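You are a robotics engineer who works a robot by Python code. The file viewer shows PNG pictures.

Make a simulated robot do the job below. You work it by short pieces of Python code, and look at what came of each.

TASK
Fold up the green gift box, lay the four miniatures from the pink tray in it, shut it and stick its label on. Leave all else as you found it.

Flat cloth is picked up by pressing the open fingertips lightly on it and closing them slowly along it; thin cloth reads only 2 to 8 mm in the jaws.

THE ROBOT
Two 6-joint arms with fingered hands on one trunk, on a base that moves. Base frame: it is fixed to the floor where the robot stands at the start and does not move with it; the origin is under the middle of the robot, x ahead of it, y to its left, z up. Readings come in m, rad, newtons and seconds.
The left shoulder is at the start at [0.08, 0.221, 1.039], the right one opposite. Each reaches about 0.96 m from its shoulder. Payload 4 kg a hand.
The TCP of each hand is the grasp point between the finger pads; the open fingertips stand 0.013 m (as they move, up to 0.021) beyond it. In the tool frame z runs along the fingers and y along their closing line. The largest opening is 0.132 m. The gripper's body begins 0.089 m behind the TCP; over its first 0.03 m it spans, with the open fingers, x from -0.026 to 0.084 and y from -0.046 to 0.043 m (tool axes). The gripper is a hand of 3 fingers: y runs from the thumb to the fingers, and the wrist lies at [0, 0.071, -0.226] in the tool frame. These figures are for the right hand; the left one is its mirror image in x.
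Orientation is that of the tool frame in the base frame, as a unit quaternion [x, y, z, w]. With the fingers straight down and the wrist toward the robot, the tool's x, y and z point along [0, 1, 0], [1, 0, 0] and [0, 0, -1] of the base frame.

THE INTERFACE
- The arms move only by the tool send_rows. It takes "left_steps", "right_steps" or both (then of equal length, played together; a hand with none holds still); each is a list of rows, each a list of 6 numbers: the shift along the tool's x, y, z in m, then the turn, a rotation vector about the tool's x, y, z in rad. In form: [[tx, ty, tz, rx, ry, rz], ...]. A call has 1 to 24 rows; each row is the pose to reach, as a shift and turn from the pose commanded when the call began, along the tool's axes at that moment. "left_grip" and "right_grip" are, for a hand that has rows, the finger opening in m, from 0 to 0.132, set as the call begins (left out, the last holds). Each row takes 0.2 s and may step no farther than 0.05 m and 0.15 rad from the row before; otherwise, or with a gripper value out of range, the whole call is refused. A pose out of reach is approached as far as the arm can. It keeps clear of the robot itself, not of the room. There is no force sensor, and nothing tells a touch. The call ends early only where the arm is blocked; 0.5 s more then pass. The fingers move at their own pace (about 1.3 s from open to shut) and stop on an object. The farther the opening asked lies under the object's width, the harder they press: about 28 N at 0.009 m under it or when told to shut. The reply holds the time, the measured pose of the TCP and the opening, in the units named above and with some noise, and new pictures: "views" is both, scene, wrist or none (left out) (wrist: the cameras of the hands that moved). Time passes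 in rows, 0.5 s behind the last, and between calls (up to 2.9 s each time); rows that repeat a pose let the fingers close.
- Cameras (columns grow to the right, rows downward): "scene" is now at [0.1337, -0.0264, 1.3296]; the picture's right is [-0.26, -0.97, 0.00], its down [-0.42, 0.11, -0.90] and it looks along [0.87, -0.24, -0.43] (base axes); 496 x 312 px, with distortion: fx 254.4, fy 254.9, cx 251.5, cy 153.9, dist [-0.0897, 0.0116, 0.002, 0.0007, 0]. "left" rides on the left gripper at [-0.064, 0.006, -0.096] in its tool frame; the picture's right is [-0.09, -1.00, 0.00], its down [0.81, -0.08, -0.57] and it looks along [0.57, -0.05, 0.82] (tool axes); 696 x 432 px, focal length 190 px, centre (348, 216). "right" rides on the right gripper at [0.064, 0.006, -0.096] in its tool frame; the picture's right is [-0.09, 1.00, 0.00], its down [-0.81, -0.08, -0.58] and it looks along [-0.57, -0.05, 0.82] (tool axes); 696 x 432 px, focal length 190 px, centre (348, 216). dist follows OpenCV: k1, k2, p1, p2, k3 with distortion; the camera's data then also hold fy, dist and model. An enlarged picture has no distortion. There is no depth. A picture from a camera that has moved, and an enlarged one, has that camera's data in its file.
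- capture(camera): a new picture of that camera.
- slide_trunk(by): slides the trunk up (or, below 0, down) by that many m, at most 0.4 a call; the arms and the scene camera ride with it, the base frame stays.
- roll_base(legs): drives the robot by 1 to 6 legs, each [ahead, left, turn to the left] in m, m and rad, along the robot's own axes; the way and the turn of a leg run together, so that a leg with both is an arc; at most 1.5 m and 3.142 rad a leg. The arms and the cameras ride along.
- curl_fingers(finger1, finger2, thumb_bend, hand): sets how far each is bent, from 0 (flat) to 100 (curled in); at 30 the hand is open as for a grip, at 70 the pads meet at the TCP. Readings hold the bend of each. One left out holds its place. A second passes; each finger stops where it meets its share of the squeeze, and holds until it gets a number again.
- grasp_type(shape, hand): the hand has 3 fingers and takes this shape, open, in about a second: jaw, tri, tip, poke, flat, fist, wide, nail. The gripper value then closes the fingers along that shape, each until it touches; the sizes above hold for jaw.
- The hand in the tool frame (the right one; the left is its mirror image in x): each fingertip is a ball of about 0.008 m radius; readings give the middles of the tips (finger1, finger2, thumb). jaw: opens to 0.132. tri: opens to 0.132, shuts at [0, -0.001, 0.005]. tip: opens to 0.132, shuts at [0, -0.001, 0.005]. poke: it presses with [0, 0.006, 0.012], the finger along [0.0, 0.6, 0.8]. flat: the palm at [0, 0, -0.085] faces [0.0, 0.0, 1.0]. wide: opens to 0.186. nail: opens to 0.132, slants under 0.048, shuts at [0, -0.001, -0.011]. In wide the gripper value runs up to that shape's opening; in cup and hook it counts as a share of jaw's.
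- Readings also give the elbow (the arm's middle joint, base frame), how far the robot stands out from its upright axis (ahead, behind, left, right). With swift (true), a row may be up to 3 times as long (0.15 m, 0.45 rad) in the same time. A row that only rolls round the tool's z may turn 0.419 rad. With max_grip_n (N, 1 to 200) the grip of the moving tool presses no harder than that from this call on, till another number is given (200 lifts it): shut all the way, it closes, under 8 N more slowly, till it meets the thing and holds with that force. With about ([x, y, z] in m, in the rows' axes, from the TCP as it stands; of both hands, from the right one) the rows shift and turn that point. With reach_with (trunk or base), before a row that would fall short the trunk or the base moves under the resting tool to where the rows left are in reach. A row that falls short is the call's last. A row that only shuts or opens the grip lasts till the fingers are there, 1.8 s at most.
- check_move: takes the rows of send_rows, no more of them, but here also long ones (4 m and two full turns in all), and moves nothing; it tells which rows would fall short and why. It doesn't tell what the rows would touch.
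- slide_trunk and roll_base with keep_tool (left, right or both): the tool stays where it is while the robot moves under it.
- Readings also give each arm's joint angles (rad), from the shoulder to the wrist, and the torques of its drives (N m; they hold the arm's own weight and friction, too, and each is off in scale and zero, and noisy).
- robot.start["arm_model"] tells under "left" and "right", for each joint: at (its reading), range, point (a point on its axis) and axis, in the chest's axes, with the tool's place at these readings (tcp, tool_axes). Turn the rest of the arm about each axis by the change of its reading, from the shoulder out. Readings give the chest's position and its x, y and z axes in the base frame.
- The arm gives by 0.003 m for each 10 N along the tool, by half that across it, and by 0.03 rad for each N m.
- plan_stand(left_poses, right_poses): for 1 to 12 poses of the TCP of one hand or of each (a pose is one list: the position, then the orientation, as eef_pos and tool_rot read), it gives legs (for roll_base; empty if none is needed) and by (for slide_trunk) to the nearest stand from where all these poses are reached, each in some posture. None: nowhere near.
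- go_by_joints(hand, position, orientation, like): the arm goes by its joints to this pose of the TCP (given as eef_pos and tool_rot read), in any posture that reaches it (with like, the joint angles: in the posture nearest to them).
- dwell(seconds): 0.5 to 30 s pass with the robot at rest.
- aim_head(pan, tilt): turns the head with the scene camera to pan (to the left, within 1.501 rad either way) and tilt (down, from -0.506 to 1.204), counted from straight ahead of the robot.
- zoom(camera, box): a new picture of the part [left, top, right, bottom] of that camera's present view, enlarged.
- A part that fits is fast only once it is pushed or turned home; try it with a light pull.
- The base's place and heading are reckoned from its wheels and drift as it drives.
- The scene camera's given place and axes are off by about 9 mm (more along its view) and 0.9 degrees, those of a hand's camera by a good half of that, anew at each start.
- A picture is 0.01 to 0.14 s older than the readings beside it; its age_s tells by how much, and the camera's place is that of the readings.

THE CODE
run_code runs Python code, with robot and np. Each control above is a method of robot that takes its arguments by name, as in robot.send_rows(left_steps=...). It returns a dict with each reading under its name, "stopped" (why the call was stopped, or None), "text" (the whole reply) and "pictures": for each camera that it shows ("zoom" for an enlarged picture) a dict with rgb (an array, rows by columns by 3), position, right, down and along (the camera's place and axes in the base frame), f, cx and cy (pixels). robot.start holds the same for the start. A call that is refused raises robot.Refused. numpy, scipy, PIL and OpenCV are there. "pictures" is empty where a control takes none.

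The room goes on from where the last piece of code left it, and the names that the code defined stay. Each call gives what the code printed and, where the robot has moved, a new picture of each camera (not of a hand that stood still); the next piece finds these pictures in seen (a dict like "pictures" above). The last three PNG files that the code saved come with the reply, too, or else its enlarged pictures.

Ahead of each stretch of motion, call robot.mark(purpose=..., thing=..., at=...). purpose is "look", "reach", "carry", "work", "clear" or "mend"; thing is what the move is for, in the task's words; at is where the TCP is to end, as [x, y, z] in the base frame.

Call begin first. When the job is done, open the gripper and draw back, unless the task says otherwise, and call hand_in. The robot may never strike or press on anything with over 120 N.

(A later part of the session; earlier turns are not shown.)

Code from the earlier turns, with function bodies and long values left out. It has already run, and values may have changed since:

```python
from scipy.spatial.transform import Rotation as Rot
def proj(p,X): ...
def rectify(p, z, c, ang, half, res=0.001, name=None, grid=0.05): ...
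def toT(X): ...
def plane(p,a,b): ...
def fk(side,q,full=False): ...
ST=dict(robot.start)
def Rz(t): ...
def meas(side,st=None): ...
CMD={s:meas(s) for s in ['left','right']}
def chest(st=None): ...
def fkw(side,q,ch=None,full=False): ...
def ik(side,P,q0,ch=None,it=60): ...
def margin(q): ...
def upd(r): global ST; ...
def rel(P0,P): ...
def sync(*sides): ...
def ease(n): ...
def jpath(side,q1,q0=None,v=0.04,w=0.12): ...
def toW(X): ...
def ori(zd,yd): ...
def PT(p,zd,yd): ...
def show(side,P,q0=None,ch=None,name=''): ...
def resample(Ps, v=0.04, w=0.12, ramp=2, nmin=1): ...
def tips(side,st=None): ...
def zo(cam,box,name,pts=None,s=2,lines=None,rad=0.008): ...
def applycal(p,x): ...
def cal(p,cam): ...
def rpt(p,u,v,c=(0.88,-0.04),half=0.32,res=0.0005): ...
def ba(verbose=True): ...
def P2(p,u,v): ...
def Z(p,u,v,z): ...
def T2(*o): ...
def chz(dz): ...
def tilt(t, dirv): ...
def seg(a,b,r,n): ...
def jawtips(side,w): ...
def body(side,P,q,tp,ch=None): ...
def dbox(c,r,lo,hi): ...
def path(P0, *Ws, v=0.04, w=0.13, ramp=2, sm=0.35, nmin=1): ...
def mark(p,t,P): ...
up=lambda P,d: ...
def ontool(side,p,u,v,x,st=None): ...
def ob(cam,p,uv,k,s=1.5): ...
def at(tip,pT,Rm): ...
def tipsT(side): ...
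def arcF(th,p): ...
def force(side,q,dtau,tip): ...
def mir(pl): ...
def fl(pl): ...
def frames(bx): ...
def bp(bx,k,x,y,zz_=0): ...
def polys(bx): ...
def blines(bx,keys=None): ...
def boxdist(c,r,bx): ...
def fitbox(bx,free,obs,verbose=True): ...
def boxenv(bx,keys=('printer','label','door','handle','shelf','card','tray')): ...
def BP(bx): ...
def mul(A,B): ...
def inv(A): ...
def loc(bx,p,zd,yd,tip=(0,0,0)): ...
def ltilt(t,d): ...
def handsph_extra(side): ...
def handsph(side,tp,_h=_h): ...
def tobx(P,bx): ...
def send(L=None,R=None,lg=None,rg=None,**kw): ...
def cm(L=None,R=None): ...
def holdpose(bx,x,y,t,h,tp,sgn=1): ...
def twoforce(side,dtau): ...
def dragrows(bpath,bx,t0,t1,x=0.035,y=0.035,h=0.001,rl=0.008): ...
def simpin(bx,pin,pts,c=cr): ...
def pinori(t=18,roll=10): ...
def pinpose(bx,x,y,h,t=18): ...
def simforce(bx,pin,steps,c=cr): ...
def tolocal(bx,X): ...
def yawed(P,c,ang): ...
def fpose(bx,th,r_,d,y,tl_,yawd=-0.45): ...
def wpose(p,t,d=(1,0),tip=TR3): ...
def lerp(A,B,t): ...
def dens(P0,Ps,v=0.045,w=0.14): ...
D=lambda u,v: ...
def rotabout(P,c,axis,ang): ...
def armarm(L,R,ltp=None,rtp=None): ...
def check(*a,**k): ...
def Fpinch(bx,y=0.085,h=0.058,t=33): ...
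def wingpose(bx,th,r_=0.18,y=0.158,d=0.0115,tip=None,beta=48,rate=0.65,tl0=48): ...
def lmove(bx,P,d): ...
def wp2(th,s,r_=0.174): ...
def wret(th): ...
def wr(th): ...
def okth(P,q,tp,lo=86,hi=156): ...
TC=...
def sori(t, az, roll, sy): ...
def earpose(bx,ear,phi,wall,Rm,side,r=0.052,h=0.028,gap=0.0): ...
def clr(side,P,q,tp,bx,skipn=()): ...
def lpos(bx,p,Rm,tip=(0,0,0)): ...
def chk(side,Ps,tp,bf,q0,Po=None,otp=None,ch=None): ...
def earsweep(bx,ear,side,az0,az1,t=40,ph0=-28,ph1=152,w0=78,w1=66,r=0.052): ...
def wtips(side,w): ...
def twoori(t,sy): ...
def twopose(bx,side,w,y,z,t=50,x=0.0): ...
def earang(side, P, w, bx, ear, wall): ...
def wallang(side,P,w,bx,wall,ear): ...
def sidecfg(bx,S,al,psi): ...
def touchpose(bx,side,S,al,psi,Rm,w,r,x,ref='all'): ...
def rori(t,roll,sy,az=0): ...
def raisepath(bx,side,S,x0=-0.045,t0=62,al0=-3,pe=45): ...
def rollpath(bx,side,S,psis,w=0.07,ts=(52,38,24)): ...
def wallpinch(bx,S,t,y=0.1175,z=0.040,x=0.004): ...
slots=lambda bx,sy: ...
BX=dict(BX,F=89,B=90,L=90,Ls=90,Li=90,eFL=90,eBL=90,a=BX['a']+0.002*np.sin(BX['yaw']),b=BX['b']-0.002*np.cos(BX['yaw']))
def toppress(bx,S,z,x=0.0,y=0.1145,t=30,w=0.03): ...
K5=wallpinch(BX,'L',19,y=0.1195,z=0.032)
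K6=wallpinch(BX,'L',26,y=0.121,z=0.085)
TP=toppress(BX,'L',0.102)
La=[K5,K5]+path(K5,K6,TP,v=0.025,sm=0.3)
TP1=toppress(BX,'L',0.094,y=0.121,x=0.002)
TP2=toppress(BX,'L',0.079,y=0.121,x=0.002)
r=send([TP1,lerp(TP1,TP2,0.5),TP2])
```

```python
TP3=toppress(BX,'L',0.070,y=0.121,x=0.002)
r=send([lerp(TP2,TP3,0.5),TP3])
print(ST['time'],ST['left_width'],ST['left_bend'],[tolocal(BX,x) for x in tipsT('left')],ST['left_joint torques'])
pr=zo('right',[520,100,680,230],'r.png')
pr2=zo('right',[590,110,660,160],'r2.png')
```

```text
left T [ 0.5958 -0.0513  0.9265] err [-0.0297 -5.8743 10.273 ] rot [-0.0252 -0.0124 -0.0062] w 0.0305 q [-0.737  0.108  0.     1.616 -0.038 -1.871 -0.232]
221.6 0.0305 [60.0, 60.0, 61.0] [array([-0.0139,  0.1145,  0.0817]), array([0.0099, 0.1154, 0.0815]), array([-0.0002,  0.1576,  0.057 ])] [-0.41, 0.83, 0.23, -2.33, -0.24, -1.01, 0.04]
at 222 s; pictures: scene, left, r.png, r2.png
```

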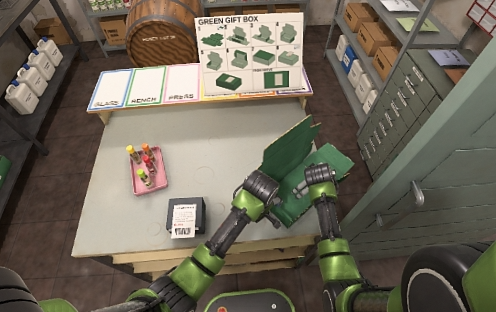

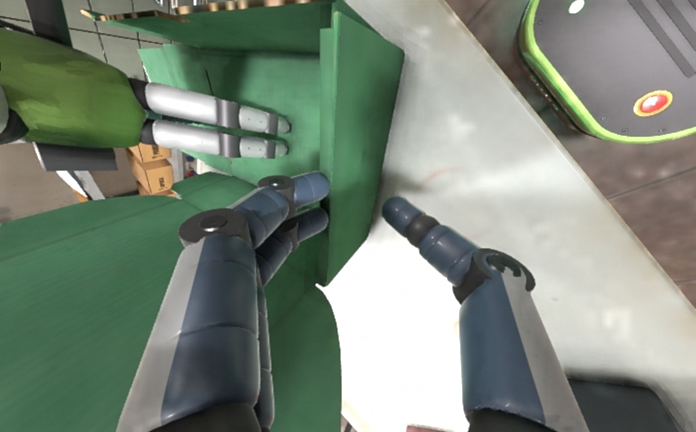

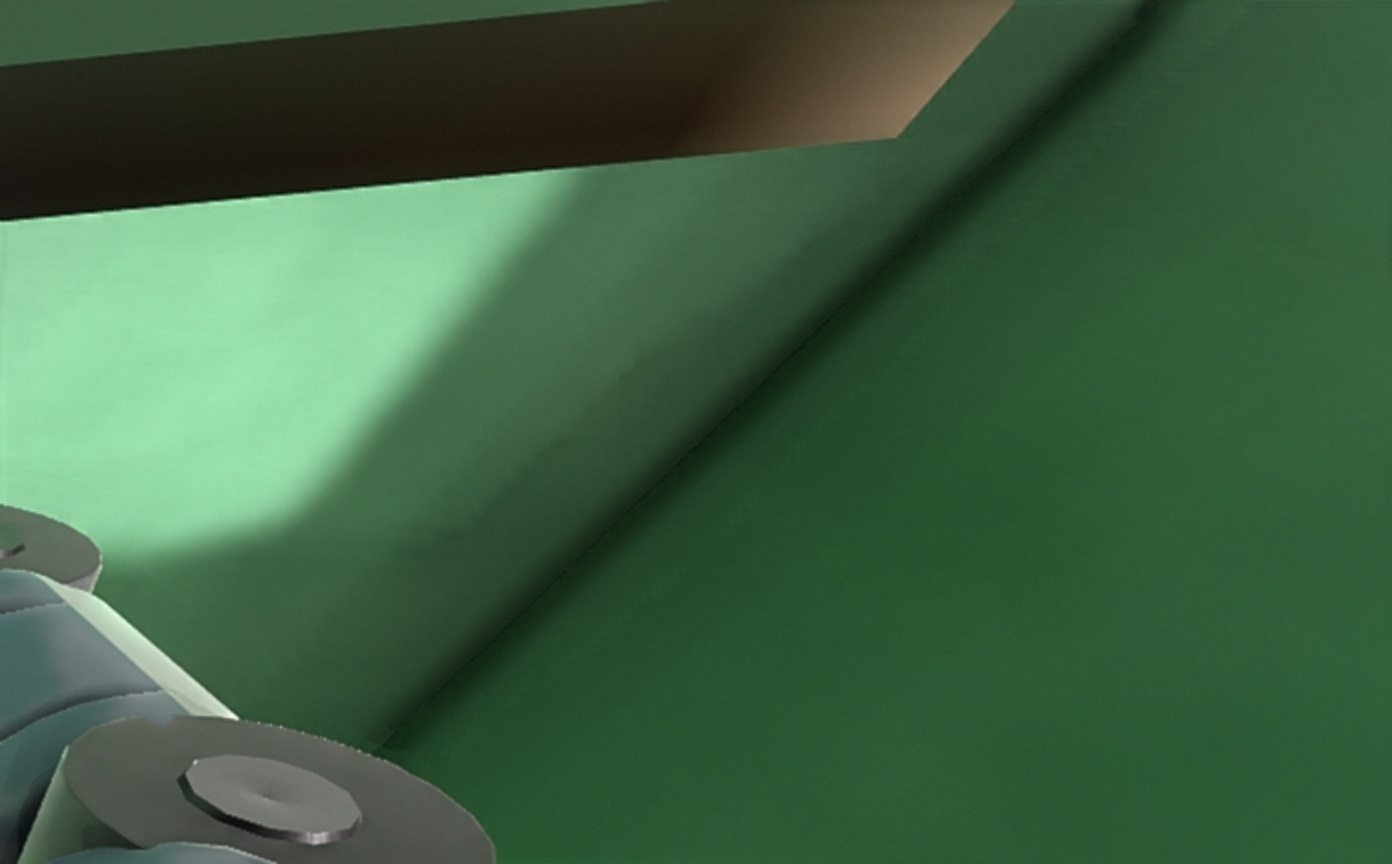

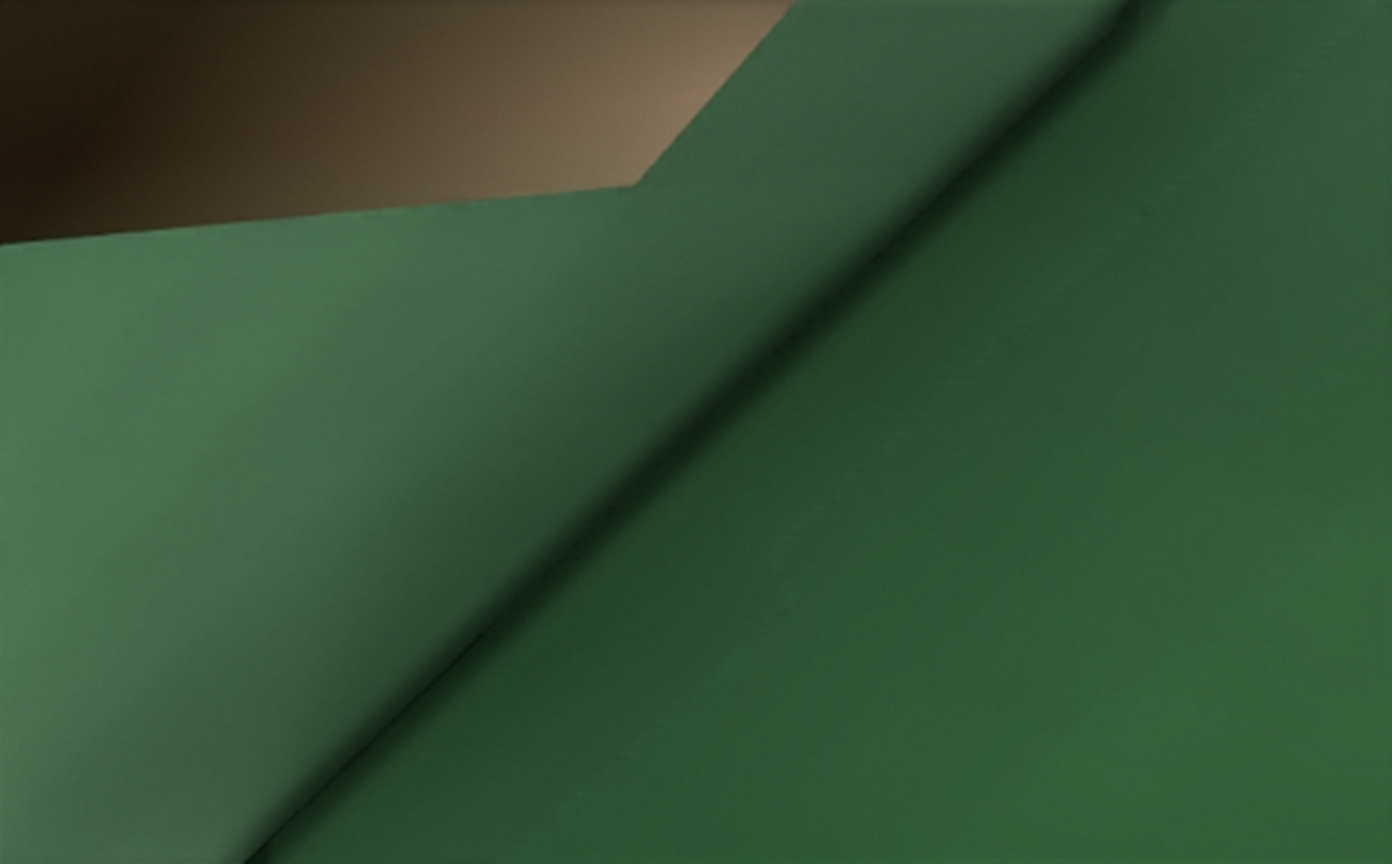

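```python
def jawtips(side,w):
    sx=1 if side=='right' else -1
    return [[0.012*sx,w/2+0.008,0.005],[-0.012*sx,w/2+0.008,0.005],[0,-w/2-0.009,0.004]]
def raisepathR(bx,az0=55,t0=60,al0=9,pe=45,x0=-0.05):
    Ps=[];bs=[]
    for al,psi in [(a,0) for a in np.linspace(al0,90,19)]+[(92,p) for p in np.arange(5,pe+1,5.)]:
        s=np.clip((al-15)/75,0,1)
        Rm=sori(np.interp(al+psi,[0,90,137],[t0,54,48]),az0*(1-s)+8*s,90*(1-s),-1)
        Ps.append(touchpose(bx,'right','R',al,psi,Rm,0,np.interp(al+psi,[60,110],[0.052,0.049]),x0*(1-np.clip((al-10)/60,0,1))));bs.append(sidecfg(bx,'R',al,psi))
    return Ps,bs
def lwall(bx,lat,fw,z=0.04,x=0.0,S='L'):
    # pinch on a finished side wall, thumb outside; lat: lean outward, fw: lean toward the front wall
    sy=1 if S=='L' else -1
    Rm=Rot.from_rotvec([0,-np.radians(fw),0]).as_matrix()@sori(lat,0,0,sy)
    return lpos(bx,(x,sy*0.119,z),Rm,tip=(0,0,0.004))
for a,b,yw in [(0.715,0.015,-5),(0.74,0.02,-12),(0.76,0.03,-20)]:
    BT=dict(BX,a=a,b=b,yaw=np.radians(yw),F=86,B=88);print('=====',a,b,yw,boxenv(BT))
    PL=lwall(BT,4,22);ql=chk('left',[PL],jawtips('left',0.012),BT,[-0.3,0.2,0,1.5,0.5,-1.6,-0.9])
    seq=[(0.186,0.23,0.035,42),(0.186,0.17,0.022,40),(0.11,0.166,0.021,40),(0.05,0.155,0.022,40),(0.06,0.13,0.03,46),(0.06,0.104,0.036,50),(0.12,0.08,0.035,50)]
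    Ps=[twopose(BT,'right',w,y,z,t=t) for w,y,z,t in seq]
    q=chk('right',Ps,lambda i:wtips('right',seq[i][0]),dict(BT,eFR=90,eBR=90),[0.1,0,0,1.5,-0.7,-1.3,0.2],Po=PL)
    BT2=dict(BT,eFR=86,eBR=86)
    HL=holdpose(BT2,-0.004,0.04,14,0.008,jawtips('left',0.09),1);ql=chk('left',[HL],jawtips('left',0.09),BT2,[-0.3,0.2,0,1.5,-0.5,-1.6,1.5])
    HL2=holdpose(BT2,-0.004,0.04,14,0.008,jawtips('left',0.09),-1);ql=chk('left',[HL2],jawtips('left',0.09),BT2,ql*0+[-0.3,0.2,0,1.5,0.5,-1.6,-1.0])
    Ps,bs=raisepathR(BT2);q=chk('right',Ps,TC['right'],lambda i:bs[i],q,Po=HL2)
    q=chk('right',[lwall(BT2,l,f,S='R') for l,f in ((30,10),(17,15),(5,22),(-5,25))],jawtips('right',0.012),sidecfg(BT2,'R',90,180),q,Po=HL2)
```

```text
===== 0.715 0.015 -5 {'printer': 0.04, 'label': 0.066, 'door': 0.088, 'handle': 0.143, 'shelf': 0.248, 'card': 0.273, 'tray': 0.179}
n 1 err 0.0000 marg 0.49 q [-0.46  0.14  0.    1.44 -0.72 -1.51 -1.05] {'eFL': (0.005, 0, 7), 'eBL': (0.005, 0, 15), 'L': (0.003, 0, 23), 'Ls': (0.017, 0, 13), 'Li': (-0.0, 0, 7), 'ARM': (0.146, 0, 34)}
n 7 err 0.0165 marg 0.00 q [ 0.16  0.55  0.    0.6   0.63 -2.01 -0.41] {'base': (0.015, 6, 15), 'F': (0.004, 6, 23), 'B': (0.003, 6, 15), 'eFR': (-0.012, 6, 19), 'eBR': (-0.01, 5, 14), 'lid': (0.005, 6, 3), 'wR': (0.005, 6, 3), 'R': (0.003, 2, 15), 'Rs': (0.019, 2, 14), 'table': (0.007, 2, 15), 'door': (-0.001, 0, 42), 'ARM': (0.143, 6, 23)}
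n 1 err 0.0000 marg 0.84 q [-0.36  0.19  0.    1.31  0.63 -1.16  1.6 ] {'base': (-0.002, 0, 15), 'eFL': (0.005, 0, 11), 'eBL': (0.009, 0, 3), 'L': (0.007, 0, 11), 'Ls': (0.009, 0, 3), 'Li': (0.0, 0, 11), 'table': (0.002, 0, 15), 'ARM': (0.129, 0, 19)}
n 1 err 0.0000 marg 0.39 q [-0.61  0.34  0.    1.1  -0.67 -1.62 -0.93] {'base': (-0.002, 0, 7), 'F': (0.002, 0, 29), 'eFL': (0.003, 0, 19), 'eBL': (0.016, 0, 19), 'L': (0.005, 0, 19), 'Ls': (0.01, 0, 18), 'Li': (-0.002, 0, 19), 'table': (0.002, 0, 7), 'ARM': (0.059, 0, 34)}
n 28 err 0.0000 marg 0.00 q [ 0.07  0.15  0.    1.65  0.14 -1.78 -1.39] {'Ri': (0.001, 25, 7), 'table': (-0.009, 0, 13), 'door': (-0.045, 3, 28), 'handle': (-0.045, 0, 34), 'ARM': (0.032, 27, 3)}
n 4 err 0.0000 marg 0.38 q [-0.4   0.06  0.    1.48 -0.87 -1.62 -0.92] {'F': (0.016, 3, 29), 'eFR': (0.002, 0, 23), 'eBR': (-0.001, 0, 23), 'R': (0.001, 0, 23), 'Rs': (0.001, 0, 4), 'Ri': (-0.002, 0, 15), 'ARM': (-0.072, 3, 28)}
===== 0.74 0.02 -12 {'printer': 0.032, 'label': 0.067, 'door': 0.101, 'handle': 0.153, 'shelf': 0.203, 'card': 0.227, 'tray': 0.173}
n 1 err 0.0000 marg 0.63 q [-0.4   0.21  0.    1.35 -0.7  -1.38 -1.18] {'eFL': (0.005, 0, 7), 'eBL': (0.005, 0, 15), 'L': (0.003, 0, 23), 'Ls': (0.017, 0, 13), 'Li': (-0.0, 0, 15), 'ARM': (0.163, 0, 34)}
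n 7 err 0.0176 marg 0.00 q [ 0.16  0.51  0.    0.67  0.73 -1.96 -0.29] {'base': (0.015, 6, 15), 'F': (0.004, 6, 23), 'B': (0.003, 6, 15), 'eFR': (-0.012, 6, 19), 'eBR': (-0.01, 5, 14), 'lid': (0.005, 6, 3), 'wR': (0.005, 6, 3), 'R': (0.003, 2, 15), 'Rs': (0.019, 2, 14), 'table': (0.007, 2, 15), 'door': (0.004, 0, 39), 'ARM': (0.143, 6, 23)}
n 1 err 0.0000 marg 0.77 q [-0.31  0.28  0.    1.18  0.68 -1.24  1.43] {'base': (-0.002, 0, 15), 'eFL': (0.005, 0, 11), 'eBL': (0.009, 0, 3), 'L': (0.007, 0, 11), 'Ls': (0.009, 0, 3), 'Li': (0.0, 0, 11), 'table': (0.002, 0, 15), 'ARM': (0.143, 0, 19)}
n 1 err 0.0000 marg 0.51 q [-0.56  0.38  0.    1.04 -0.7  -1.5  -1.04] {'base': (-0.002, 0, 7), 'F': (0.002, 0, 29), 'eFL': (0.003, 0, 19), 'eBL': (0.016, 0, 19), 'L': (0.005, 0, 19), 'Ls': (0.01, 0, 18), 'Li': (-0.002, 0, 19), 'table': (0.002, 0, 7), 'ARM': (0.077, 0, 34)}
n 28 err 0.0000 marg 0.06 q [ 0.05  0.15  0.    1.65  0.14 -1.76 -1.25] {'Ri': (0.001, 27, 7), 'table': (-0.009, 0, 13), 'door': (-0.045, 4, 32), 'handle': (-0.029, 5, 34), 'ARM': (0.029, 27, 3)}
n 4 err 0.0000 marg 0.29 q [-0.42  0.14  0.    1.39 -0.86 -1.72 -0.82] {'F': (0.016, 3, 29), 'eFR': (0.002, 0, 23), 'eBR': (-0.001, 0, 23), 'R': (0.001, 0, 23), 'Rs': (0.001, 0, 4), 'Ri': (-0.002, 0, 7), 'ARM': (-0.071, 3, 28)}
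===== 0.76 0.03 -20 {'printer': 0.055, 'label': 0.088, 'door': 0.125, 'handle': 0.164, 'shelf': 0.162, 'card': 0.185, 'tray': 0.154}
n 1 err 0.0000 marg 0.78 q [-0.34  0.28  0.    1.25 -0.67 -1.23 -1.32] {'eFL': (0.005, 0, 7), 'eBL': (0.005, 0, 15), 'L': (0.003, 0, 23), 'Ls': (0.017, 0, 13), 'Li': (-0.0, 0, 15), 'ARM': (0.189, 0, 34)}
n 7 err 0.0240 marg 0.00 q [ 0.14  0.42  0.    0.81  0.84 -1.9  -0.14] {'base': (0.015, 6, 15), 'F': (0.004, 6, 23), 'B': (0.003, 6, 15), 'eFR': (-0.012, 6, 19), 'eBR': (-0.01, 5, 14), 'lid': (0.005, 6, 3), 'wR': (0.005, 6, 3), 'R': (0.003, 2, 15), 'Rs': (0.019, 2, 14), 'table': (0.007, 2, 15), 'door': (0.004, 0, 38), 'handle': (0.007, 0, 34), 'ARM': (0.143, 6, 23)}
n 1 err 0.0000 marg 0.69 q [-0.26  0.39  0.    1.03  0.71 -1.32  1.25] {'base': (-0.002, 0, 15), 'eFL': (0.005, 0, 11), 'eBL': (0.009, 0, 3), 'L': (0.007, 0, 11), 'Ls': (0.009, 0, 3), 'Li': (0.0, 0, 11), 'table': (0.002, 0, 15), 'ARM': (0.162, 0, 19)}
n 1 err 0.0000 marg 0.64 q [-0.51  0.4   0.    1.   -0.71 -1.36 -1.18] {'base': (-0.002, 0, 7), 'F': (0.002, 0, 29), 'eFL': (0.003, 0, 19), 'eBL': (0.016, 0, 19), 'L': (0.005, 0, 19), 'Ls': (0.01, 0, 18), 'Li': (-0.002, 0, 19), 'table': (0.002, 0, 7), 'ARM': (0.101, 0, 34)}
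n 28 err 0.0000 marg 0.14 q [ 0.    0.12  0.    1.68  0.13 -1.74 -1.06] {'Ri': (0.001, 27, 7), 'table': (-0.009, 0, 13), 'door': (-0.045, 8, 34), 'handle': (0.012, 7, 34), 'ARM': (0.027, 27, 3)}
n 4 err 0.0000 marg 0.18 q [-0.45  0.22  0.    1.28 -0.82 -1.83 -0.68] {'F': (0.016, 3, 29), 'eFR': (0.002, 0, 23), 'eBR': (-0.001, 0, 23), 'R': (0.001, 0, 23), 'Rs': (0.001, 0, 4), 'Ri': (-0.002, 0, 15), 'ARM': (-0.071, 3, 33)}
at 222 s; pictures: none, as the robot has not moved
```

```python
def mirrorplan(BT,verbose=True):
    PL=lwall(BT,10,10);print('pinch',end=' ');ql=chk('left',[PL],jawtips('left',0.012),BT,[-0.3,0.2,0,1.5,-0.5,-1.2,-1.9])
    HL=holdpose(BT,-0.004,0.045,14,0.008,jawtips('left',0.085),-1);print('hold',end=' ');ql=chk('left',[HL],jawtips('left',0.085),BT,ql)
    seq=[(0.186,0.23,0.035,42),(0.186,0.17,0.022,40),(0.11,0.166,0.021,40),(0.05,0.155,0.022,40),(0.06,0.13,0.03,46),(0.06,0.104,0.036,50),(0.12,0.08,0.035,50),(0.186,0.11,0.03,58)]
    Ps=[twopose(BT,'right',w,y,z,t=t) for w,y,z,t in seq]
    print('ears',end=' ');q=chk('right',Ps,lambda i:wtips('right',seq[i][0]),dict(BT,eFR=150,eBR=150),[0.1,0,0,1.5,-0.3,-1.3,0.8],Po=HL,otp=jawtips('left',0.085))
    BT2=dict(BT,eFR=86,eBR=86)
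    Ps,bs=raisepath(BT2,'right','R',x0=-0.04,al0=-1.5,t0=58)
    qq=show('right',lmove(BT2,Ps[0],(0,-0.04,0)),q,name='pick')
    print('raise',end=' ');q=chk('right',Ps,TC['right'],lambda i:bs[i],qq,Po=HL,otp=jawtips('left',0.085))
    print('pinch',end=' ');q=chk('right',[wallpinch(BT2,'R',t) for t in (30,17)],jawtips('right',0.012),sidecfg(BT2,'R',90,180),q,Po=HL,otp=jawtips('left',0.085))
for a,b,yw in [(0.745,0.07,-60),(0.755,0.07,-72),(0.73,0.07,-50)]:
    BT=dict(BX,a=a,b=b,yaw=np.radians(yw),F=86,B=88);print('=====',a,b,yw,boxenv(BT))
    mirrorplan(BT)
```

```text
===== 0.745 0.07 -60 {'printer': 0.052, 'label': 0.087, 'door': 0.2, 'handle': 0.269, 'shelf': 0.118, 'card': 0.14, 'tray': 0.124}
pinch n 1 err 0.0000 marg 0.78 q [-0.23  0.58  0.    0.83 -0.29 -0.94 -2.22] {'eFL': (0.004, 0, 7), 'eBL': (0.004, 0, 15), 'L': (0.003, 0, 23), 'Ls': (0.014, 0, 13), 'Li': (-0.001, 0, 7), 'ARM': (0.257, 0, 34)}
hold n 1 err 0.0000 marg 1.02 q [-0.35  0.3   0.    1.16 -0.47 -0.91 -1.98] {'base': (-0.002, 0, 7), 'F': (0.002, 0, 29), 'eFL': (-0.001, 0, 19), 'eBL': (0.014, 0, 19), 'L': (0.0, 0, 19), 'Ls': (0.006, 0, 18), 'Li': (-0.006, 0, 19), 'table': (0.002, 0, 7), 'ARM': (0.177, 0, 34)}
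ears n 8 err 0.0000 marg 0.62 q [-0.09 -0.18  0.    1.44  1.25 -1.13  0.22] {'base': (0.015, 6, 15), 'F': (0.001, 7, 21), 'B': (-0.002, 7, 5), 'eFR': (-0.009, 6, 22), 'eBR': (-0.01, 6, 5), 'lid': (0.005, 6, 3), 'wR': (0.005, 6, 3), 'R': (0.003, 2, 15), 'Rs': (0.019, 2, 14), 'table': (0.007, 2, 15), 'ARM': (0.055, 6, 29)}
pick right q [ 0.52 -0.55  0.    1.48  1.09 -1.51 -0.3 ] err 0.0000 marg 0.50 elbow [ 0.104 -0.079  1.171] wrist [ 0.322 -0.204  0.936]
raise n 28 err 0.0000 marg 0.40 q [-0.35 -0.14  0.    1.95  0.04 -1.6  -0.17] {'Ri': (-0.0, 1, 4), 'table': (0.004, 0, 7), 'ARM': (0.029, 27, 3)}
pinch n 2 err 0.0152 marg 0.00 q [-0.41  0.14  0.    1.51 -0.05 -2.01 -0.14] {'eFR': (0.004, 0, 23), 'eBR': (-0.003, 0, 23), 'wR': (0.014, 1, 31), 'tuck': (0.006, 1, 34), 'R': (-0.001, 0, 23), 'Rs': (0.003, 0, 4), 'Ri': (-0.0, 0, 15), 'ARM': (0.009, 1, 32)}
===== 0.755 0.07 -72 {'printer': 0.05, 'label': 0.082, 'door': 0.249, 'handle': 0.316, 'shelf': 0.108, 'card': 0.13, 'tray': 0.14}
pinch n 1 err 0.0000 marg 0.53 q [-0.24  0.73  0.    0.56 -0.2  -0.77 -2.43] {'eFL': (0.004, 0, 7), 'eBL': (0.004, 0, 15), 'L': (0.003, 0, 23), 'Ls': (0.014, 0, 13), 'Li': (-0.001, 0, 15), 'ARM': (0.26, 0, 34)}
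hold n 1 err 0.0000 marg 0.74 q [-0.32  0.35  0.    1.08 -0.31 -0.8  -2.26] {'base': (-0.002, 0, 7), 'F': (0.002, 0, 29), 'eFL': (-0.001, 0, 19), 'eBL': (0.014, 0, 19), 'L': (0.0, 0, 19), 'Ls': (0.006, 0, 18), 'Li': (-0.006, 0, 19), 'table': (0.002, 0, 7), 'ARM': (0.19, 0, 34)}
ears n 8 err 0.0000 marg 0.67 q [-0.29 -0.23  0.    1.48  1.29 -0.76  0.36] {'base': (0.015, 6, 15), 'F': (0.001, 7, 21), 'B': (-0.002, 7, 5), 'eFR': (-0.009, 6, 22), 'eBR': (-0.01, 6, 5), 'lid': (0.005, 6, 3), 'wR': (0.005, 6, 3), 'R': (0.003, 2, 15), 'Rs': (0.019, 2, 14), 'table': (0.007, 2, 15), 'ARM': (0.057, 6, 29)}
pick right q [-0.97 -0.6   0.    1.49  2.69 -0.28 -0.8 ] err 0.0000 marg 0.17 elbow [ 0.144 -0.309  1.179] wrist [ 0.284 -0.11   0.936]
raise n 28 err 0.0000 marg 0.40 q [-0.48 -0.12  0.    1.93 -0.03 -1.6   0.16] {'Ri': (-0.0, 1, 4), 'table': (0.009, 0, 7), 'ARM': (0.031, 27, 3)}
pinch n 2 err 0.0124 marg 0.00 q [-0.45  0.16  0.    1.48  0.06 -2.01  0.15] {'eFR': (0.004, 0, 23), 'eBR': (-0.003, 0, 23), 'wR': (0.014, 1, 31), 'tuck': (0.005, 1, 34), 'R': (-0.001, 0, 23), 'Rs': (0.003, 0, 4), 'Ri': (-0.0, 0, 15), 'ARM': (0.015, 1, 32)}
===== 0.73 0.07 -50 {'printer': 0.043, 'label': 0.078, 'door': 0.167, 'handle': 0.236, 'shelf': 0.14, 'card': 0.162, 'tray': 0.115}
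pinch n 1 err 0.0000 marg 0.94 q [-0.22  0.46  0.    1.03 -0.36 -1.07 -2.06] {'eFL': (0.004, 0, 7), 'eBL': (0.004, 0, 15), 'L': (0.003, 0, 23), 'Ls': (0.014, 0, 13), 'Li': (-0.001, 0, 15), 'ARM': (0.251, 0, 34)}
hold n 1 err 0.0000 marg 0.98 q [-0.39  0.24  0.    1.24 -0.56 -1.03 -1.78] {'base': (-0.002, 0, 7), 'F': (0.002, 0, 29), 'eFL': (-0.001, 0, 19), 'eBL': (0.014, 0, 19), 'L': (0.0, 0, 19), 'Ls': (0.006, 0, 18), 'Li': (-0.006, 0, 19), 'table': (0.002, 0, 7), 'ARM': (0.165, 0, 34)}
ears n 8 err 0.0000 marg 0.32 q [ 0.02 -0.12  0.    1.38  1.19 -1.39  0.13] {'base': (0.015, 6, 15), 'F': (0.001, 7, 21), 'B': (-0.002, 7, 5), 'eFR': (-0.009, 6, 22), 'eBR': (-0.01, 6, 5), 'lid': (0.005, 6, 3), 'wR': (0.005, 6, 3), 'R': (0.003, 2, 15), 'Rs': (0.019, 2, 14), 'table': (0.007, 2, 15), 'ARM': (0.055, 6, 29)}
pick right q [ 0.78 -0.4   0.    1.4   0.82 -1.85 -0.44] err 0.0000 marg 0.16 elbow [ 0.169 -0.084  1.15 ] wrist [ 0.361 -0.273  0.936]
raise n 28 err 0.0000 marg 0.23 q [-0.25 -0.15  0.    1.95  0.09 -1.62 -0.44] {'Ri': (-0.0, 1, 4), 'table': (-0.002, 0, 7), 'ARM': (0.03, 27, 3)}
pinch n 2 err 0.0096 marg 0.00 q [-0.37  0.11  0.    1.54 -0.14 -2.01 -0.37] {'eFR': (0.004, 0, 23), 'eBR': (-0.003, 0, 23), 'wR': (0.014, 1, 31), 'tuck': (0.009, 1, 34), 'R': (-0.001, 0, 23), 'Rs': (0.003, 0, 4), 'Ri': (-0.0, 0, 15), 'ARM': (0.006, 1, 32)}
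at 222 s; pictures: none, as the robot has not moved
```

```python
ch6=chz(0.06)
BT=dict(BX,a=0.742,b=0.07,yaw=np.radians(-62),F=86,B=88);print(boxenv(BT))
BT2=dict(BT,eFR=86,eBR=86)
Ps,bs=raisepath(BT2,'right','R',x0=-0.04,al0=-1.5,t0=52)
for P in (lmove(BT2,Ps[0],(0,-0.04,0)),Ps[0],Ps[5],Ps[10],wallpinch(BT2,'R',17)): show('right',P,[0.2,-0.3,0,1.4,1.0,-1.3,0],ch6)
G0=lwall(BX,14,0,z=0.042,x=-0.004);G1=lwall(BT,4,8,z=0.042,x=-0.004)
show('left',G0,ST['left_joint angles'],ch6);show('left',G1,[-0.3,0.3,0,1.2,-0.3,-1,-2],ch6)
def boxat(s):
    sp=np.clip(s/0.75,0,1);sp=sp*sp*(3-2*sp)*0.6+sp*0.4;sy_=np.clip((s-0.05)/0.95,0,1)
    return dict(BX,a=BX['a']+(BT['a']-BX['a'])*sp+0.02*np.sin(np.pi*sp),b=BX['b']+(BT['b']-BX['b'])*sp,yaw=BX['yaw']+(BT['yaw']-BX['yaw'])*sy_,z=BX['z']+0.012*np.sin(np.pi*s)**0.5,F=86,B=88)
ss=np.linspace(0,1,25);Cd=[lwall(boxat(s),14-10*s,8*s,z=0.042,x=-0.004) for s in ss]
print({k:min(boxenv(boxat(s))[k] for s in ss) for k in ('printer','door','handle','shelf','tray')})
q=chk('left',Cd,jawtips('left',0.012),lambda i:boxat(ss[i]),ST['left_joint angles'],Po=(toW([0.45,-0.25,1.0]),CMD['right'][1]),ch=ch6)
Rn=up(CMD['right'],0.06);q=chk('left',[CMD['left']],jawtips('left',0.03),BX,ST['left_joint angles'],Po=Rn,ch=ch6)
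```

```text
{'printer': 0.05, 'label': 0.084, 'door': 0.207, 'handle': 0.276, 'shelf': 0.121, 'card': 0.143, 'tray': 0.126}
 right q [ 0.28 -0.48  0.    1.26  1.2  -1.24 -0.26] err 0.0000 marg 0.67 elbow [ 0.114 -0.122  1.22 ] wrist [ 0.321 -0.183  0.952]
 right q [ 0.02 -0.41  0.    1.23  1.34 -1.08 -0.16] err 0.0000 marg 0.74 elbow [ 0.131 -0.159  1.212] wrist [ 0.357 -0.164  0.952]
 right q [ 0.06 -0.54  0.    1.61  1.06 -1.18 -0.05] err 0.0000 marg 0.61 elbow [ 0.085 -0.151  1.23 ] wrist [ 0.368 -0.169  1.033]
 right q [-0.05 -0.53  0.    1.87  0.67 -1.24 -0.06] err 0.0000 marg 0.62 elbow [ 0.089 -0.168  1.228] wrist [ 0.413 -0.154  1.112]
 right q [-0.42  0.15  0.    1.32 -0.03 -1.87 -0.08] err 0.0000 marg 0.14 elbow [ 0.333 -0.124  1.206] wrist [0.641 0.012 1.134]
 left q [-0.78  0.41  0.    0.95 -0.08 -1.81 -0.18] err 0.0000 marg 0.20 elbow [0.38  0.15  1.243] wrist [ 0.612 -0.08   1.135]
 left q [-0.27  0.63  0.    0.55 -0.53 -0.69 -2.01] err 0.0000 marg 0.52 elbow [0.49  0.213 1.291] wrist [0.782 0.133 1.127]
{'printer': 0.036, 'door': 0.077, 'handle': 0.06, 'shelf': 0.121, 'tray': 0.11}
n 25 err 0.0000 marg 0.17 q [-0.27  0.63  0.    0.55 -0.53 -0.69 -2.01] {'eFL': (0.004, 0, 7), 'eBL': (0.004, 0, 15), 'tuck': (0.013, 0, 32), 'L': (0.003, 24, 23), 'Ls': (0.012, 1, 13), 'Li': (-0.001, 0, 7), 'ARM': (0.125, 0, 29)}
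n 1 err 0.0000 marg 0.32 q [-0.73  0.13  0.    1.38 -0.04 -1.68 -0.23] {'eFL': (-0.002, 0, 7), 'eBL': (-0.003, 0, 15), 'wL': (0.017, 0, 31), 'L': (-0.01, 0, 15), 'Ls': (-0.008, 0, 6), 'Li': (-0.004, 0, 7), 'ARM': (0.067, 0, 34)}
at 222 s; pictures: none, as the robot has not moved
```

```python
mark('clear','green gift box',up(CMD['left'],0.06))
r=upd(robot.slide_trunk(by=0.06));sync()
print(ST['chest position'],toT(CMD['left'][0]),toT(CMD['right'][0]),ST['left_joint angles'],ST['right_joint angles'])
pl=zo('left',[100,0,560,330],'l.png',lines=blines(BX,['L','Ls','Li','F','base']))
pr=zo('right',[348,40,696,330],'r.png')
ps=zo('scene',[215,105,365,255],'s.png',lines=blines(BX))
```

```text
[0.1843, 0.0114, 1.5693] [ 0.5971 -0.0508  0.9751] [ 0.6963 -0.2063  0.9143] [-0.742, 0.119, 0.0, 1.581, -0.042, -1.871, -0.227] [0.068, -0.042, 0.0, 1.557, -0.449, -0.948, -2.019]
at 223 s; pictures: scene, right, left, l.png, r.png, s.png
```

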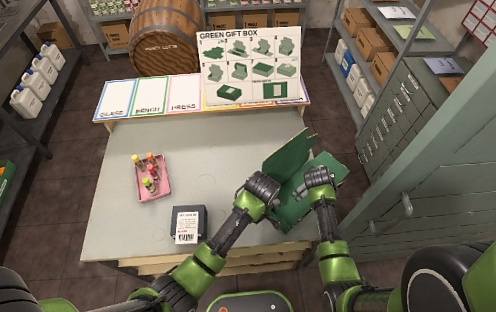

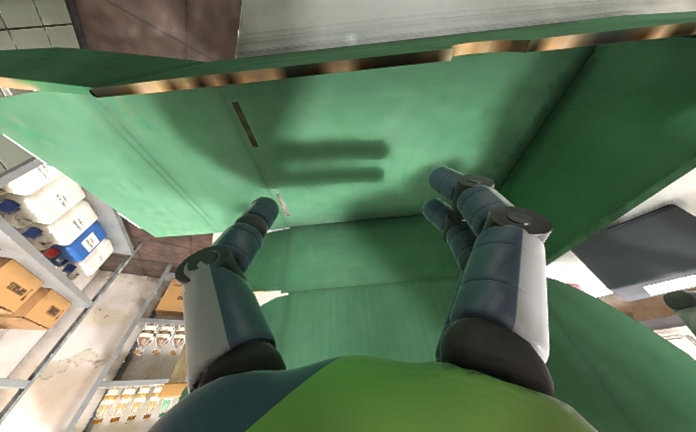

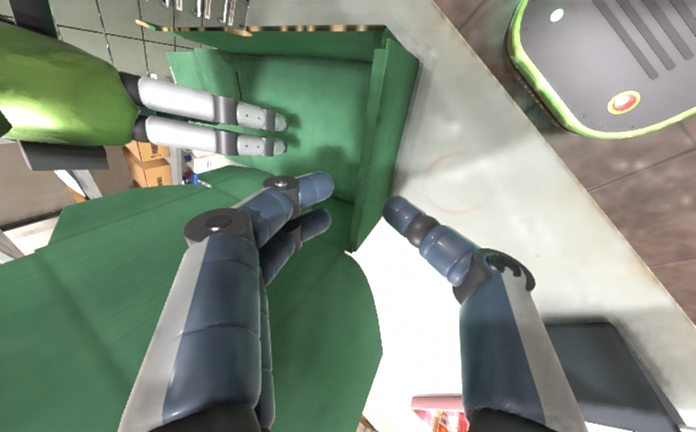

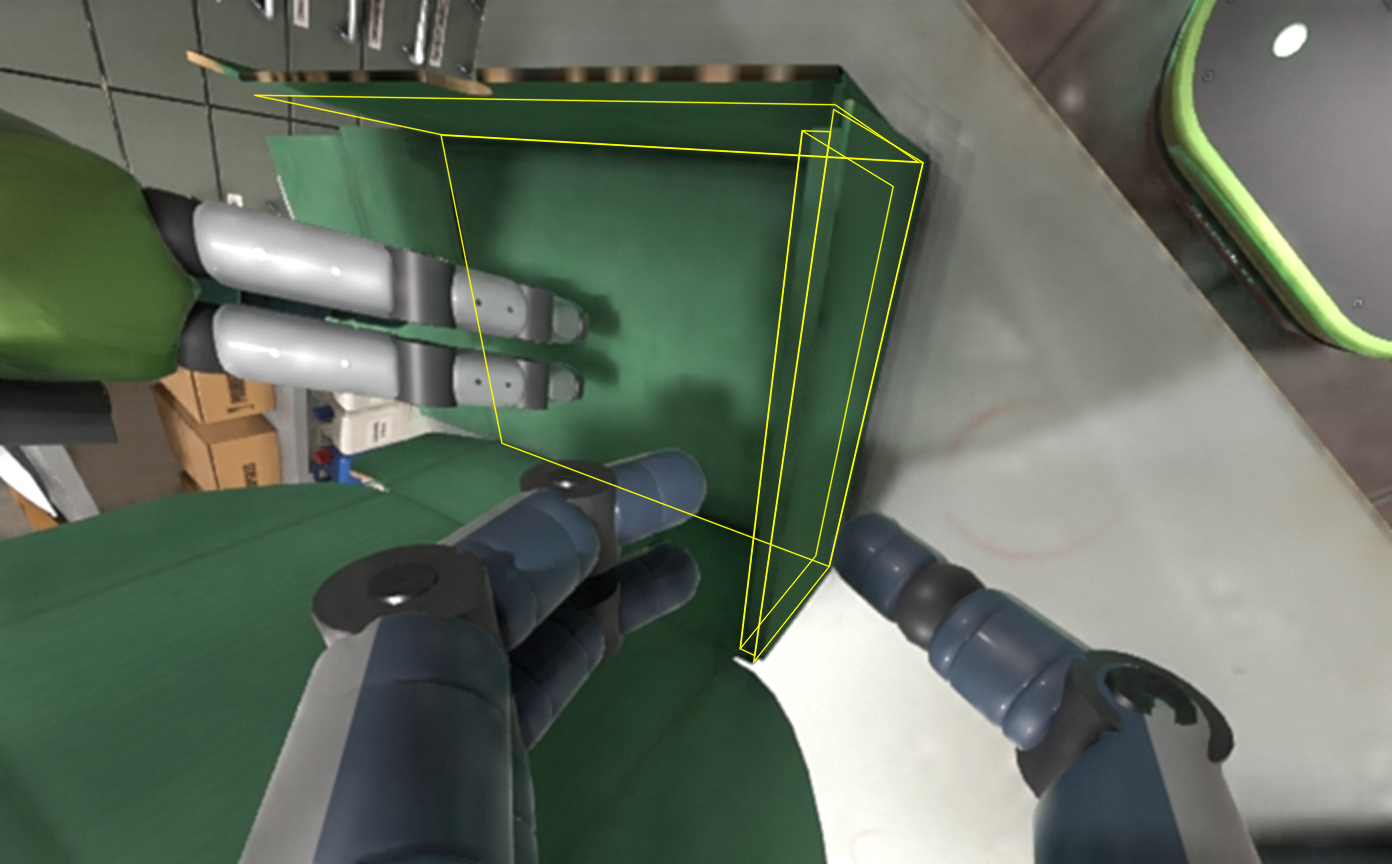

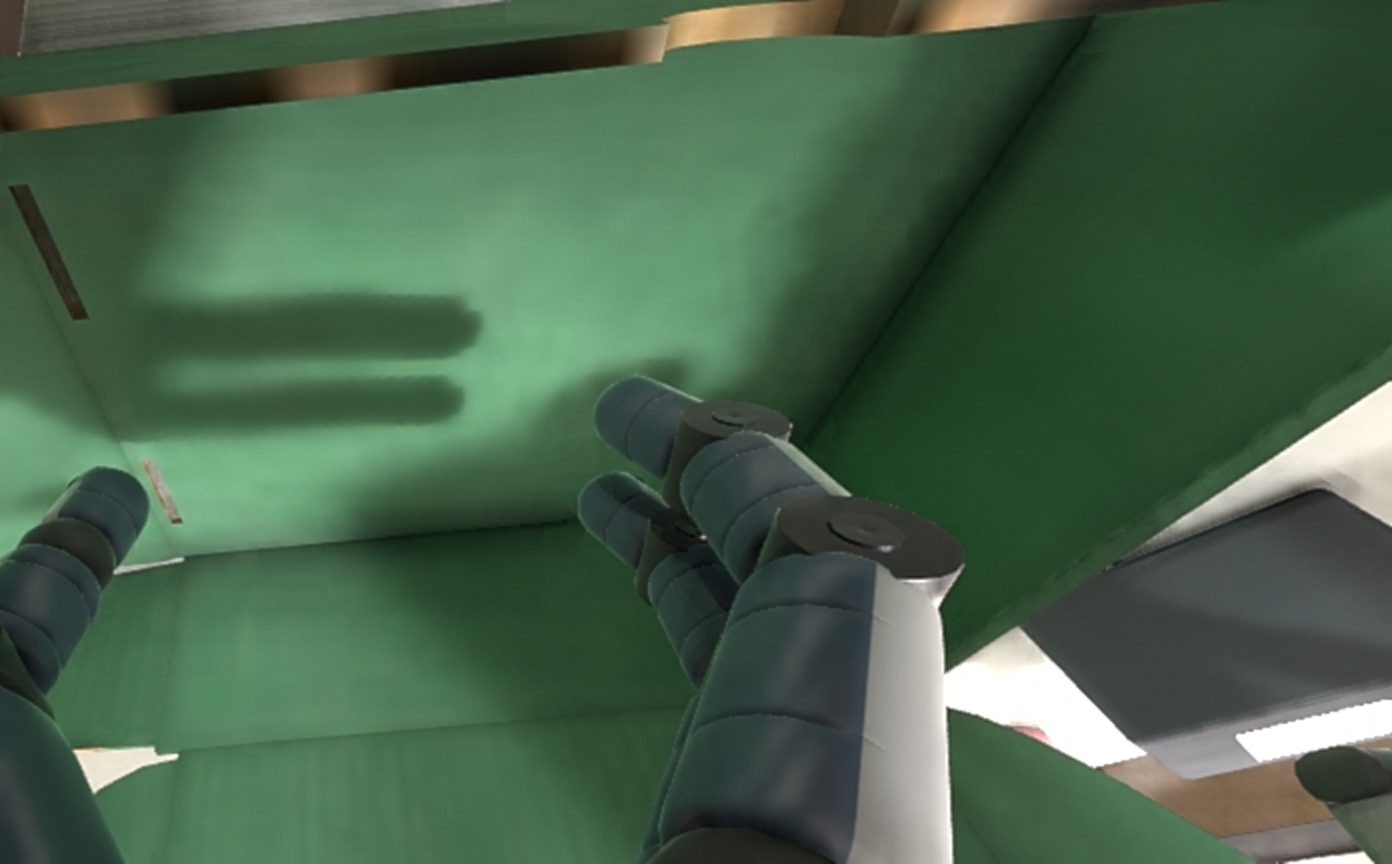

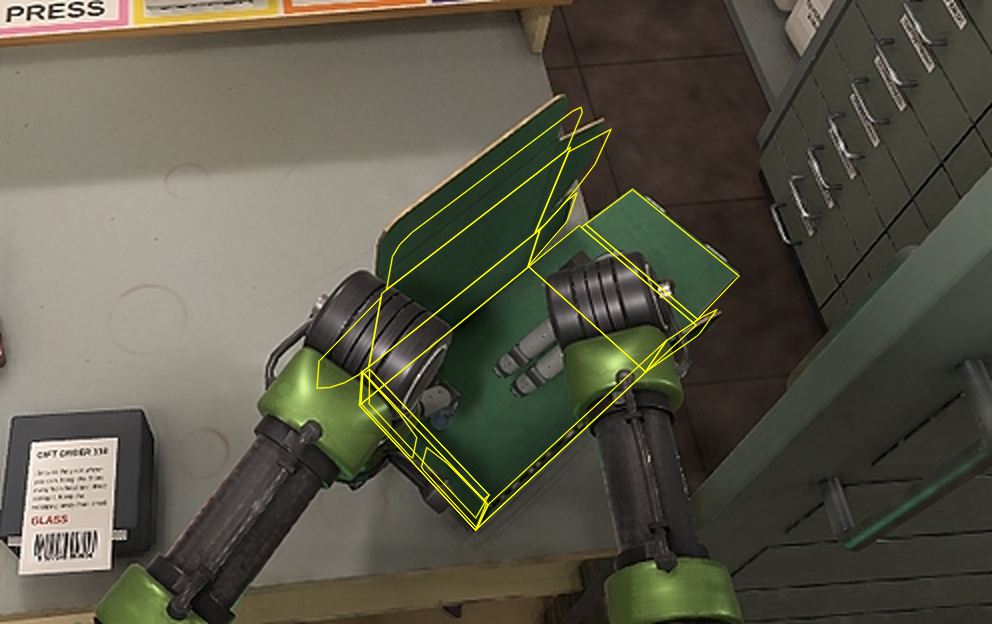

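```python
BX=dict(BX,F=84,B=86,lid=2)
BT=dict(BX,a=0.746,b=0.07,yaw=np.radians(-64));print(boxenv(BT))
G0=lwall(BX,14,0,z=0.042,x=-0.004)
LA=path(CMD['left'],lwall(BX,22,0,z=0.095,x=-0.004),G0,v=0.022,sm=0.3)
R1=lmove(BX,CMD['right'],(-0.01,0,0.05))
PE=twopose(BT,'right',0.132,0.245,0.07,t=42)
Wt=(toW([0.50,-0.19,0.985]),lerp(R1,PE,0.42)[1])
Wt2=(toW([0.48,-0.14,0.975]),lerp(R1,PE,0.8)[1])
print(Rot.from_matrix(R1[1].T@PE[1]).as_rotvec())
RA=path(CMD['right'],R1,Wt,v=0.035,w=0.135,sm=0.3)
RB=path(Wt,Wt2,PE,w=0.11)
ss=np.linspace(0,1,60);Cd=[lwall(boxat(s),14-10*s,8*s,z=0.042,x=-0.004) for s in ss]
LB=resample(Cd,v=0.03,w=0.11)
sB=[ss[np.argmin([np.linalg.norm(rel(P,c)) for c in Cd])] for P in LB]
print(len(LA),len(RA),len(LB),len(RB))
RB=[Wt]*(len(LB)-len(RB))+RB if len(RB)<len(LB) else RB
Q=check(LA,RA,ltp=jawtips('left',0.03),rtp=jawtips('right',0.10),boxf=BX)
Q2=check(LB,RB,ltp=jawtips('left',0.012),rtp=jawtips('right',0.132),q0=Q,boxf=lambda i:boxat(sB[min(i,len(sB)-1)]))
cm(LA+[LA[-1]]*(len(RA)-len(LA))+LB,RA+RB)
```

```text
{'printer': 0.05, 'label': 0.082, 'door': 0.215, 'handle': 0.284, 'shelf': 0.113, 'card': 0.135, 'tray': 0.128}
[ 0.726   0.1656 -2.9084]
6 13 19 18
left n 6 ikerr 0.0000 marg 0.11 step 0.15 qend [-0.78  0.39  0.    0.98 -0.08 -1.83 -0.18] {'table': (0.031, 5)}
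   box {'eFL': (0.013, 4, 7), 'eBL': (0.013, 3, 15), 'L': (0.011, 3, 23), 'Ls': (0.01, 2, 7), 'Li': (0.008, 4, 7)}
right n 13 ikerr 0.4449 marg 0.00 step 0.34 qend [ 0.68 -0.59  0.    2.2   0.98 -0.97 -3.  ] {'door': (0.048, 5)}
   box {'F': (0.016, 4, 7)}
arm-arm -0.005 row 3
left n 19 ikerr 0.0000 marg 0.16 step 0.15 qend [-0.27  0.63  0.    0.56 -0.5  -0.68 -2.06] {'table': (0.035, 18)}
   box {'eFL': (0.001, 8, 7), 'eBL': (0.001, 8, 15), 'tuck': (0.019, 1, 32), 'L': (0.001, 5, 23), 'Ls': (0.012, 8, 13), 'Li': (-0.004, 8, 7)}
right n 19 ikerr 0.6968 marg 0.00 step 0.12 qend [-0.23 -0.23  0.    2.01  0.87 -1.35 -3.  ] {'table': (0.056, 18), 'door': (0.045, 11)}
   box {}
arm-arm 0.061 row 0
CM: right hand would fall short: row 7, 8, 9, 10, 11, 12, 13, 14, 15, 16, 17, 18, 19, 20, 21, 22, 23, 24 (row 7: joint 6 at its end (1 is at the shoulder); short by 0.016 m and 0.105 rad; another posture of the arm reaches the last pose; with reach_with the robot looks for a place from which the rows are in reach)
at 223 s; pictures: scene
```

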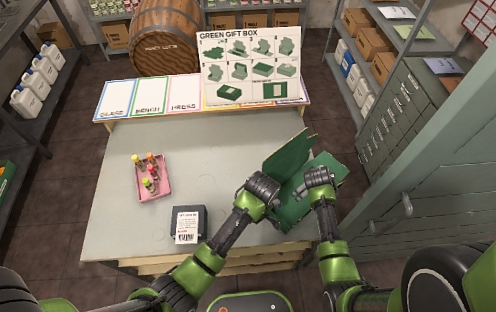

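```python
qR1,_=ik('right',R1,ST['right_joint angles']);qPE=show('right',PE,[-0.1,-0.2,0,1.5,1.2,-1.1,0.3])
def jori(side,qa,qb,s): return fkw(side,np.array(qa)*(1-s)+np.array(qb)*s)[1]
Wm=(toW([0.60,-0.215,0.975]),jori('right',qR1,qPE,0.2))
Wt=(toW([0.52,-0.19,0.985]),jori('right',qR1,qPE,0.42))
Wt2=(toW([0.50,-0.13,0.975]),jori('right',qR1,qPE,0.75))
RA=path(CMD['right'],R1,Wm,Wt,v=0.035,w=0.135,sm=0.3)
RB=path(Wt,Wt2,PE,w=0.11)
LA=[CMD['left']]*2+path(CMD['left'],lwall(BX,26,0,z=0.095,x=-0.004),G0,v=0.016,sm=0.3)
print(len(LA),len(RA),len(LB),len(RB))
RB=[Wt]*(len(LB)-len(RB))+RB if len(RB)<len(LB) else RB
Q=check(LA,RA,ltp=jawtips('left',0.03),rtp=jawtips('right',0.10),boxf=BX)
Q2=check(LB,RB,ltp=jawtips('left',0.012),rtp=jawtips('right',0.132),q0=Q,boxf=lambda i:boxat(sB[min(i,len(sB)-1)]))
cm(LA+[LA[-1]]*(len(RA)-len(LA))+LB,RA+RB)
```

```text
right q [ 0.03 -0.51  0.    1.81  1.01 -1.27  0.49] err 0.0000 marg 0.64 elbow [ 0.1   -0.157  1.224] wrist [ 0.419 -0.168  1.094]
10 14 19 21
left n 10 ikerr 0.0000 marg 0.14 step 0.11 qend [-0.78  0.39  0.    0.98 -0.08 -1.83 -0.18] {'table': (0.031, 9)}
   box {'eFL': (0.013, 8, 7), 'eBL': (0.013, 7, 15), 'L': (0.01, 5, 23), 'Ls': (0.008, 6, 7), 'Li': (0.007, 6, 7)}
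right n 14 ikerr 0.0000 marg 0.58 step 0.10 qend [ 0.74 -0.5   0.    1.99  0.37 -1.33 -1.71] {'door': (0.012, 6), 'handle': (0.052, 8)}
   box {'F': (0.009, 5, 23)}
arm-arm 0.034 row 10
left n 19 ikerr 0.0000 marg 0.16 step 0.15 qend [-0.27  0.63  0.    0.56 -0.5  -0.68 -2.06] {'table': (0.035, 18)}
   box {'eFL': (0.001, 8, 7), 'eBL': (0.001, 8, 15), 'tuck': (0.019, 1, 32), 'L': (0.001, 5, 23), 'Ls': (0.012, 8, 13), 'Li': (-0.004, 8, 7)}
right n 21 ikerr 0.0000 marg 0.48 step 0.15 qend [ 0.03 -0.51  0.    1.81  1.01 -1.27  0.49] {'table': (0.056, 20), 'door': (0.059, 0)}
   box {}
arm-arm 0.042 row 0
CM: right hand would fall short: row 9, 10, 11, 12, 13, 14, 15, 16, 17, 18, 19, 20, 21, 22, 23, 24 (row 9: the arm would meet the robot's body; short by 0.015 m and 0.14 rad; another posture of the arm reaches the last pose; with reach_with the robot looks for a place from which the rows are in reach)
at 223 s; pictures: scene
```

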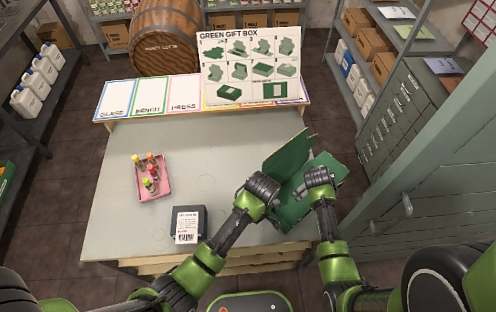

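```python
def jpath(side,*qs,n=25):
    qs=[np.array(q,float) for q in qs];D_=[]
    from scipy.interpolate import PchipInterpolator as PI
    d=np.r_[0,np.cumsum([np.abs(b-a).max()+0.05 for a,b in zip(qs[:-1],qs[1:])])];f=PI(d,np.array(qs),axis=0)
    return [fkw(side,f(t)) for t in np.linspace(0,d[-1],n*len(qs))]
def fixends(Ds,P0,P1):
    # take out the small model error at both ends
    n=len(Ds);e0=(P0[0]-Ds[0][0],Rot.from_matrix(P0[1]@Ds[0][1].T).as_rotvec());e1=(P1[0]-Ds[-1][0],Rot.from_matrix(P1[1]@Ds[-1][1].T).as_rotvec()) if P1 is not None else (np.zeros(3),np.zeros(3))
    return [(P[0]+e0[0]*(1-s)+e1[0]*s,Rot.from_rotvec(e0[1]*(1-s)+e1[1]*s).as_matrix()@P[1]) for P,s in zip(Ds,np.linspace(0,1,n))]
qW=[0.0,-0.55,0,2.05,-0.25,-1.25,-1.05]
Dj=jpath('right',qR1,[0.05,-0.3,0,1.93,-0.4,-1.15,-1.7],qW);Wt=Dj[-1];print(toT(Wt[0]))
RA=resample([CMD['right']]+fixends(Dj,R1,None),v=0.035,w=0.135)
RB=resample(fixends(jpath('right',qW,[0.02,-0.6,0,1.98,0.25,-1.3,-0.2],qPE),Wt,PE),v=0.03,w=0.11)
print(len(LA),len(RA),len(LB),len(RB))
RB=[Wt]*(len(LB)-len(RB))+RB if len(RB)<len(LB) else RB
Q=check(LA,RA,ltp=jawtips('left',0.03),rtp=jawtips('right',0.10),boxf=BX)
Q2=check(LB,RB,ltp=jawtips('left',0.012),rtp=jawtips('right',0.132),q0=Q,boxf=lambda i:boxat(sB[min(i,len(sB)-1)]))
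cm(LA+[LA[-1]]*(len(RA)-len(LA))+LB,RA+RB)
```

```text
[ 0.5237 -0.1345  0.954 ]
10 12 19 24
left n 10 ikerr 0.0000 marg 0.14 step 0.11 qend [-0.78  0.39  0.    0.98 -0.08 -1.83 -0.18] {'table': (0.031, 9)}
   box {'eFL': (0.013, 8, 7), 'eBL': (0.013, 7, 15), 'L': (0.01, 5, 23), 'Ls': (0.008, 6, 7), 'Li': (0.007, 6, 7)}
right n 12 ikerr 0.0000 marg 0.52 step 0.13 qend [-0.   -0.55  0.    2.05 -0.25 -1.25 -1.05] {}
   box {'F': (0.005, 6, 23)}
arm-arm -0.023 row 11
left n 19 ikerr 0.0000 marg 0.16 step 0.15 qend [-0.27  0.63  0.    0.56 -0.5  -0.68 -2.06] {'table': (0.035, 18)}
   box {'eFL': (0.001, 8, 7), 'eBL': (0.001, 8, 15), 'tuck': (0.019, 1, 32), 'L': (0.001, 5, 23), 'Ls': (0.012, 8, 13), 'Li': (-0.004, 8, 7)}
right n 24 ikerr 0.0000 marg 0.52 step 0.09 qend [ 0.03 -0.51  0.    1.81  1.01 -1.27  0.49] {'table': (0.044, 4)}
   box {'Ri': (0.019, 15, 23)}
arm-arm -0.026 row 0
CM: right hand would fall short: row 23, 24 (row 23: joint 6 at its end (1 is at the shoulder); short by 0.002 m and 1.326 rad; another posture of the arm reaches the last pose; with reach_with the robot looks for a place from which the rows are in reach)
at 223 s; pictures: scene
```

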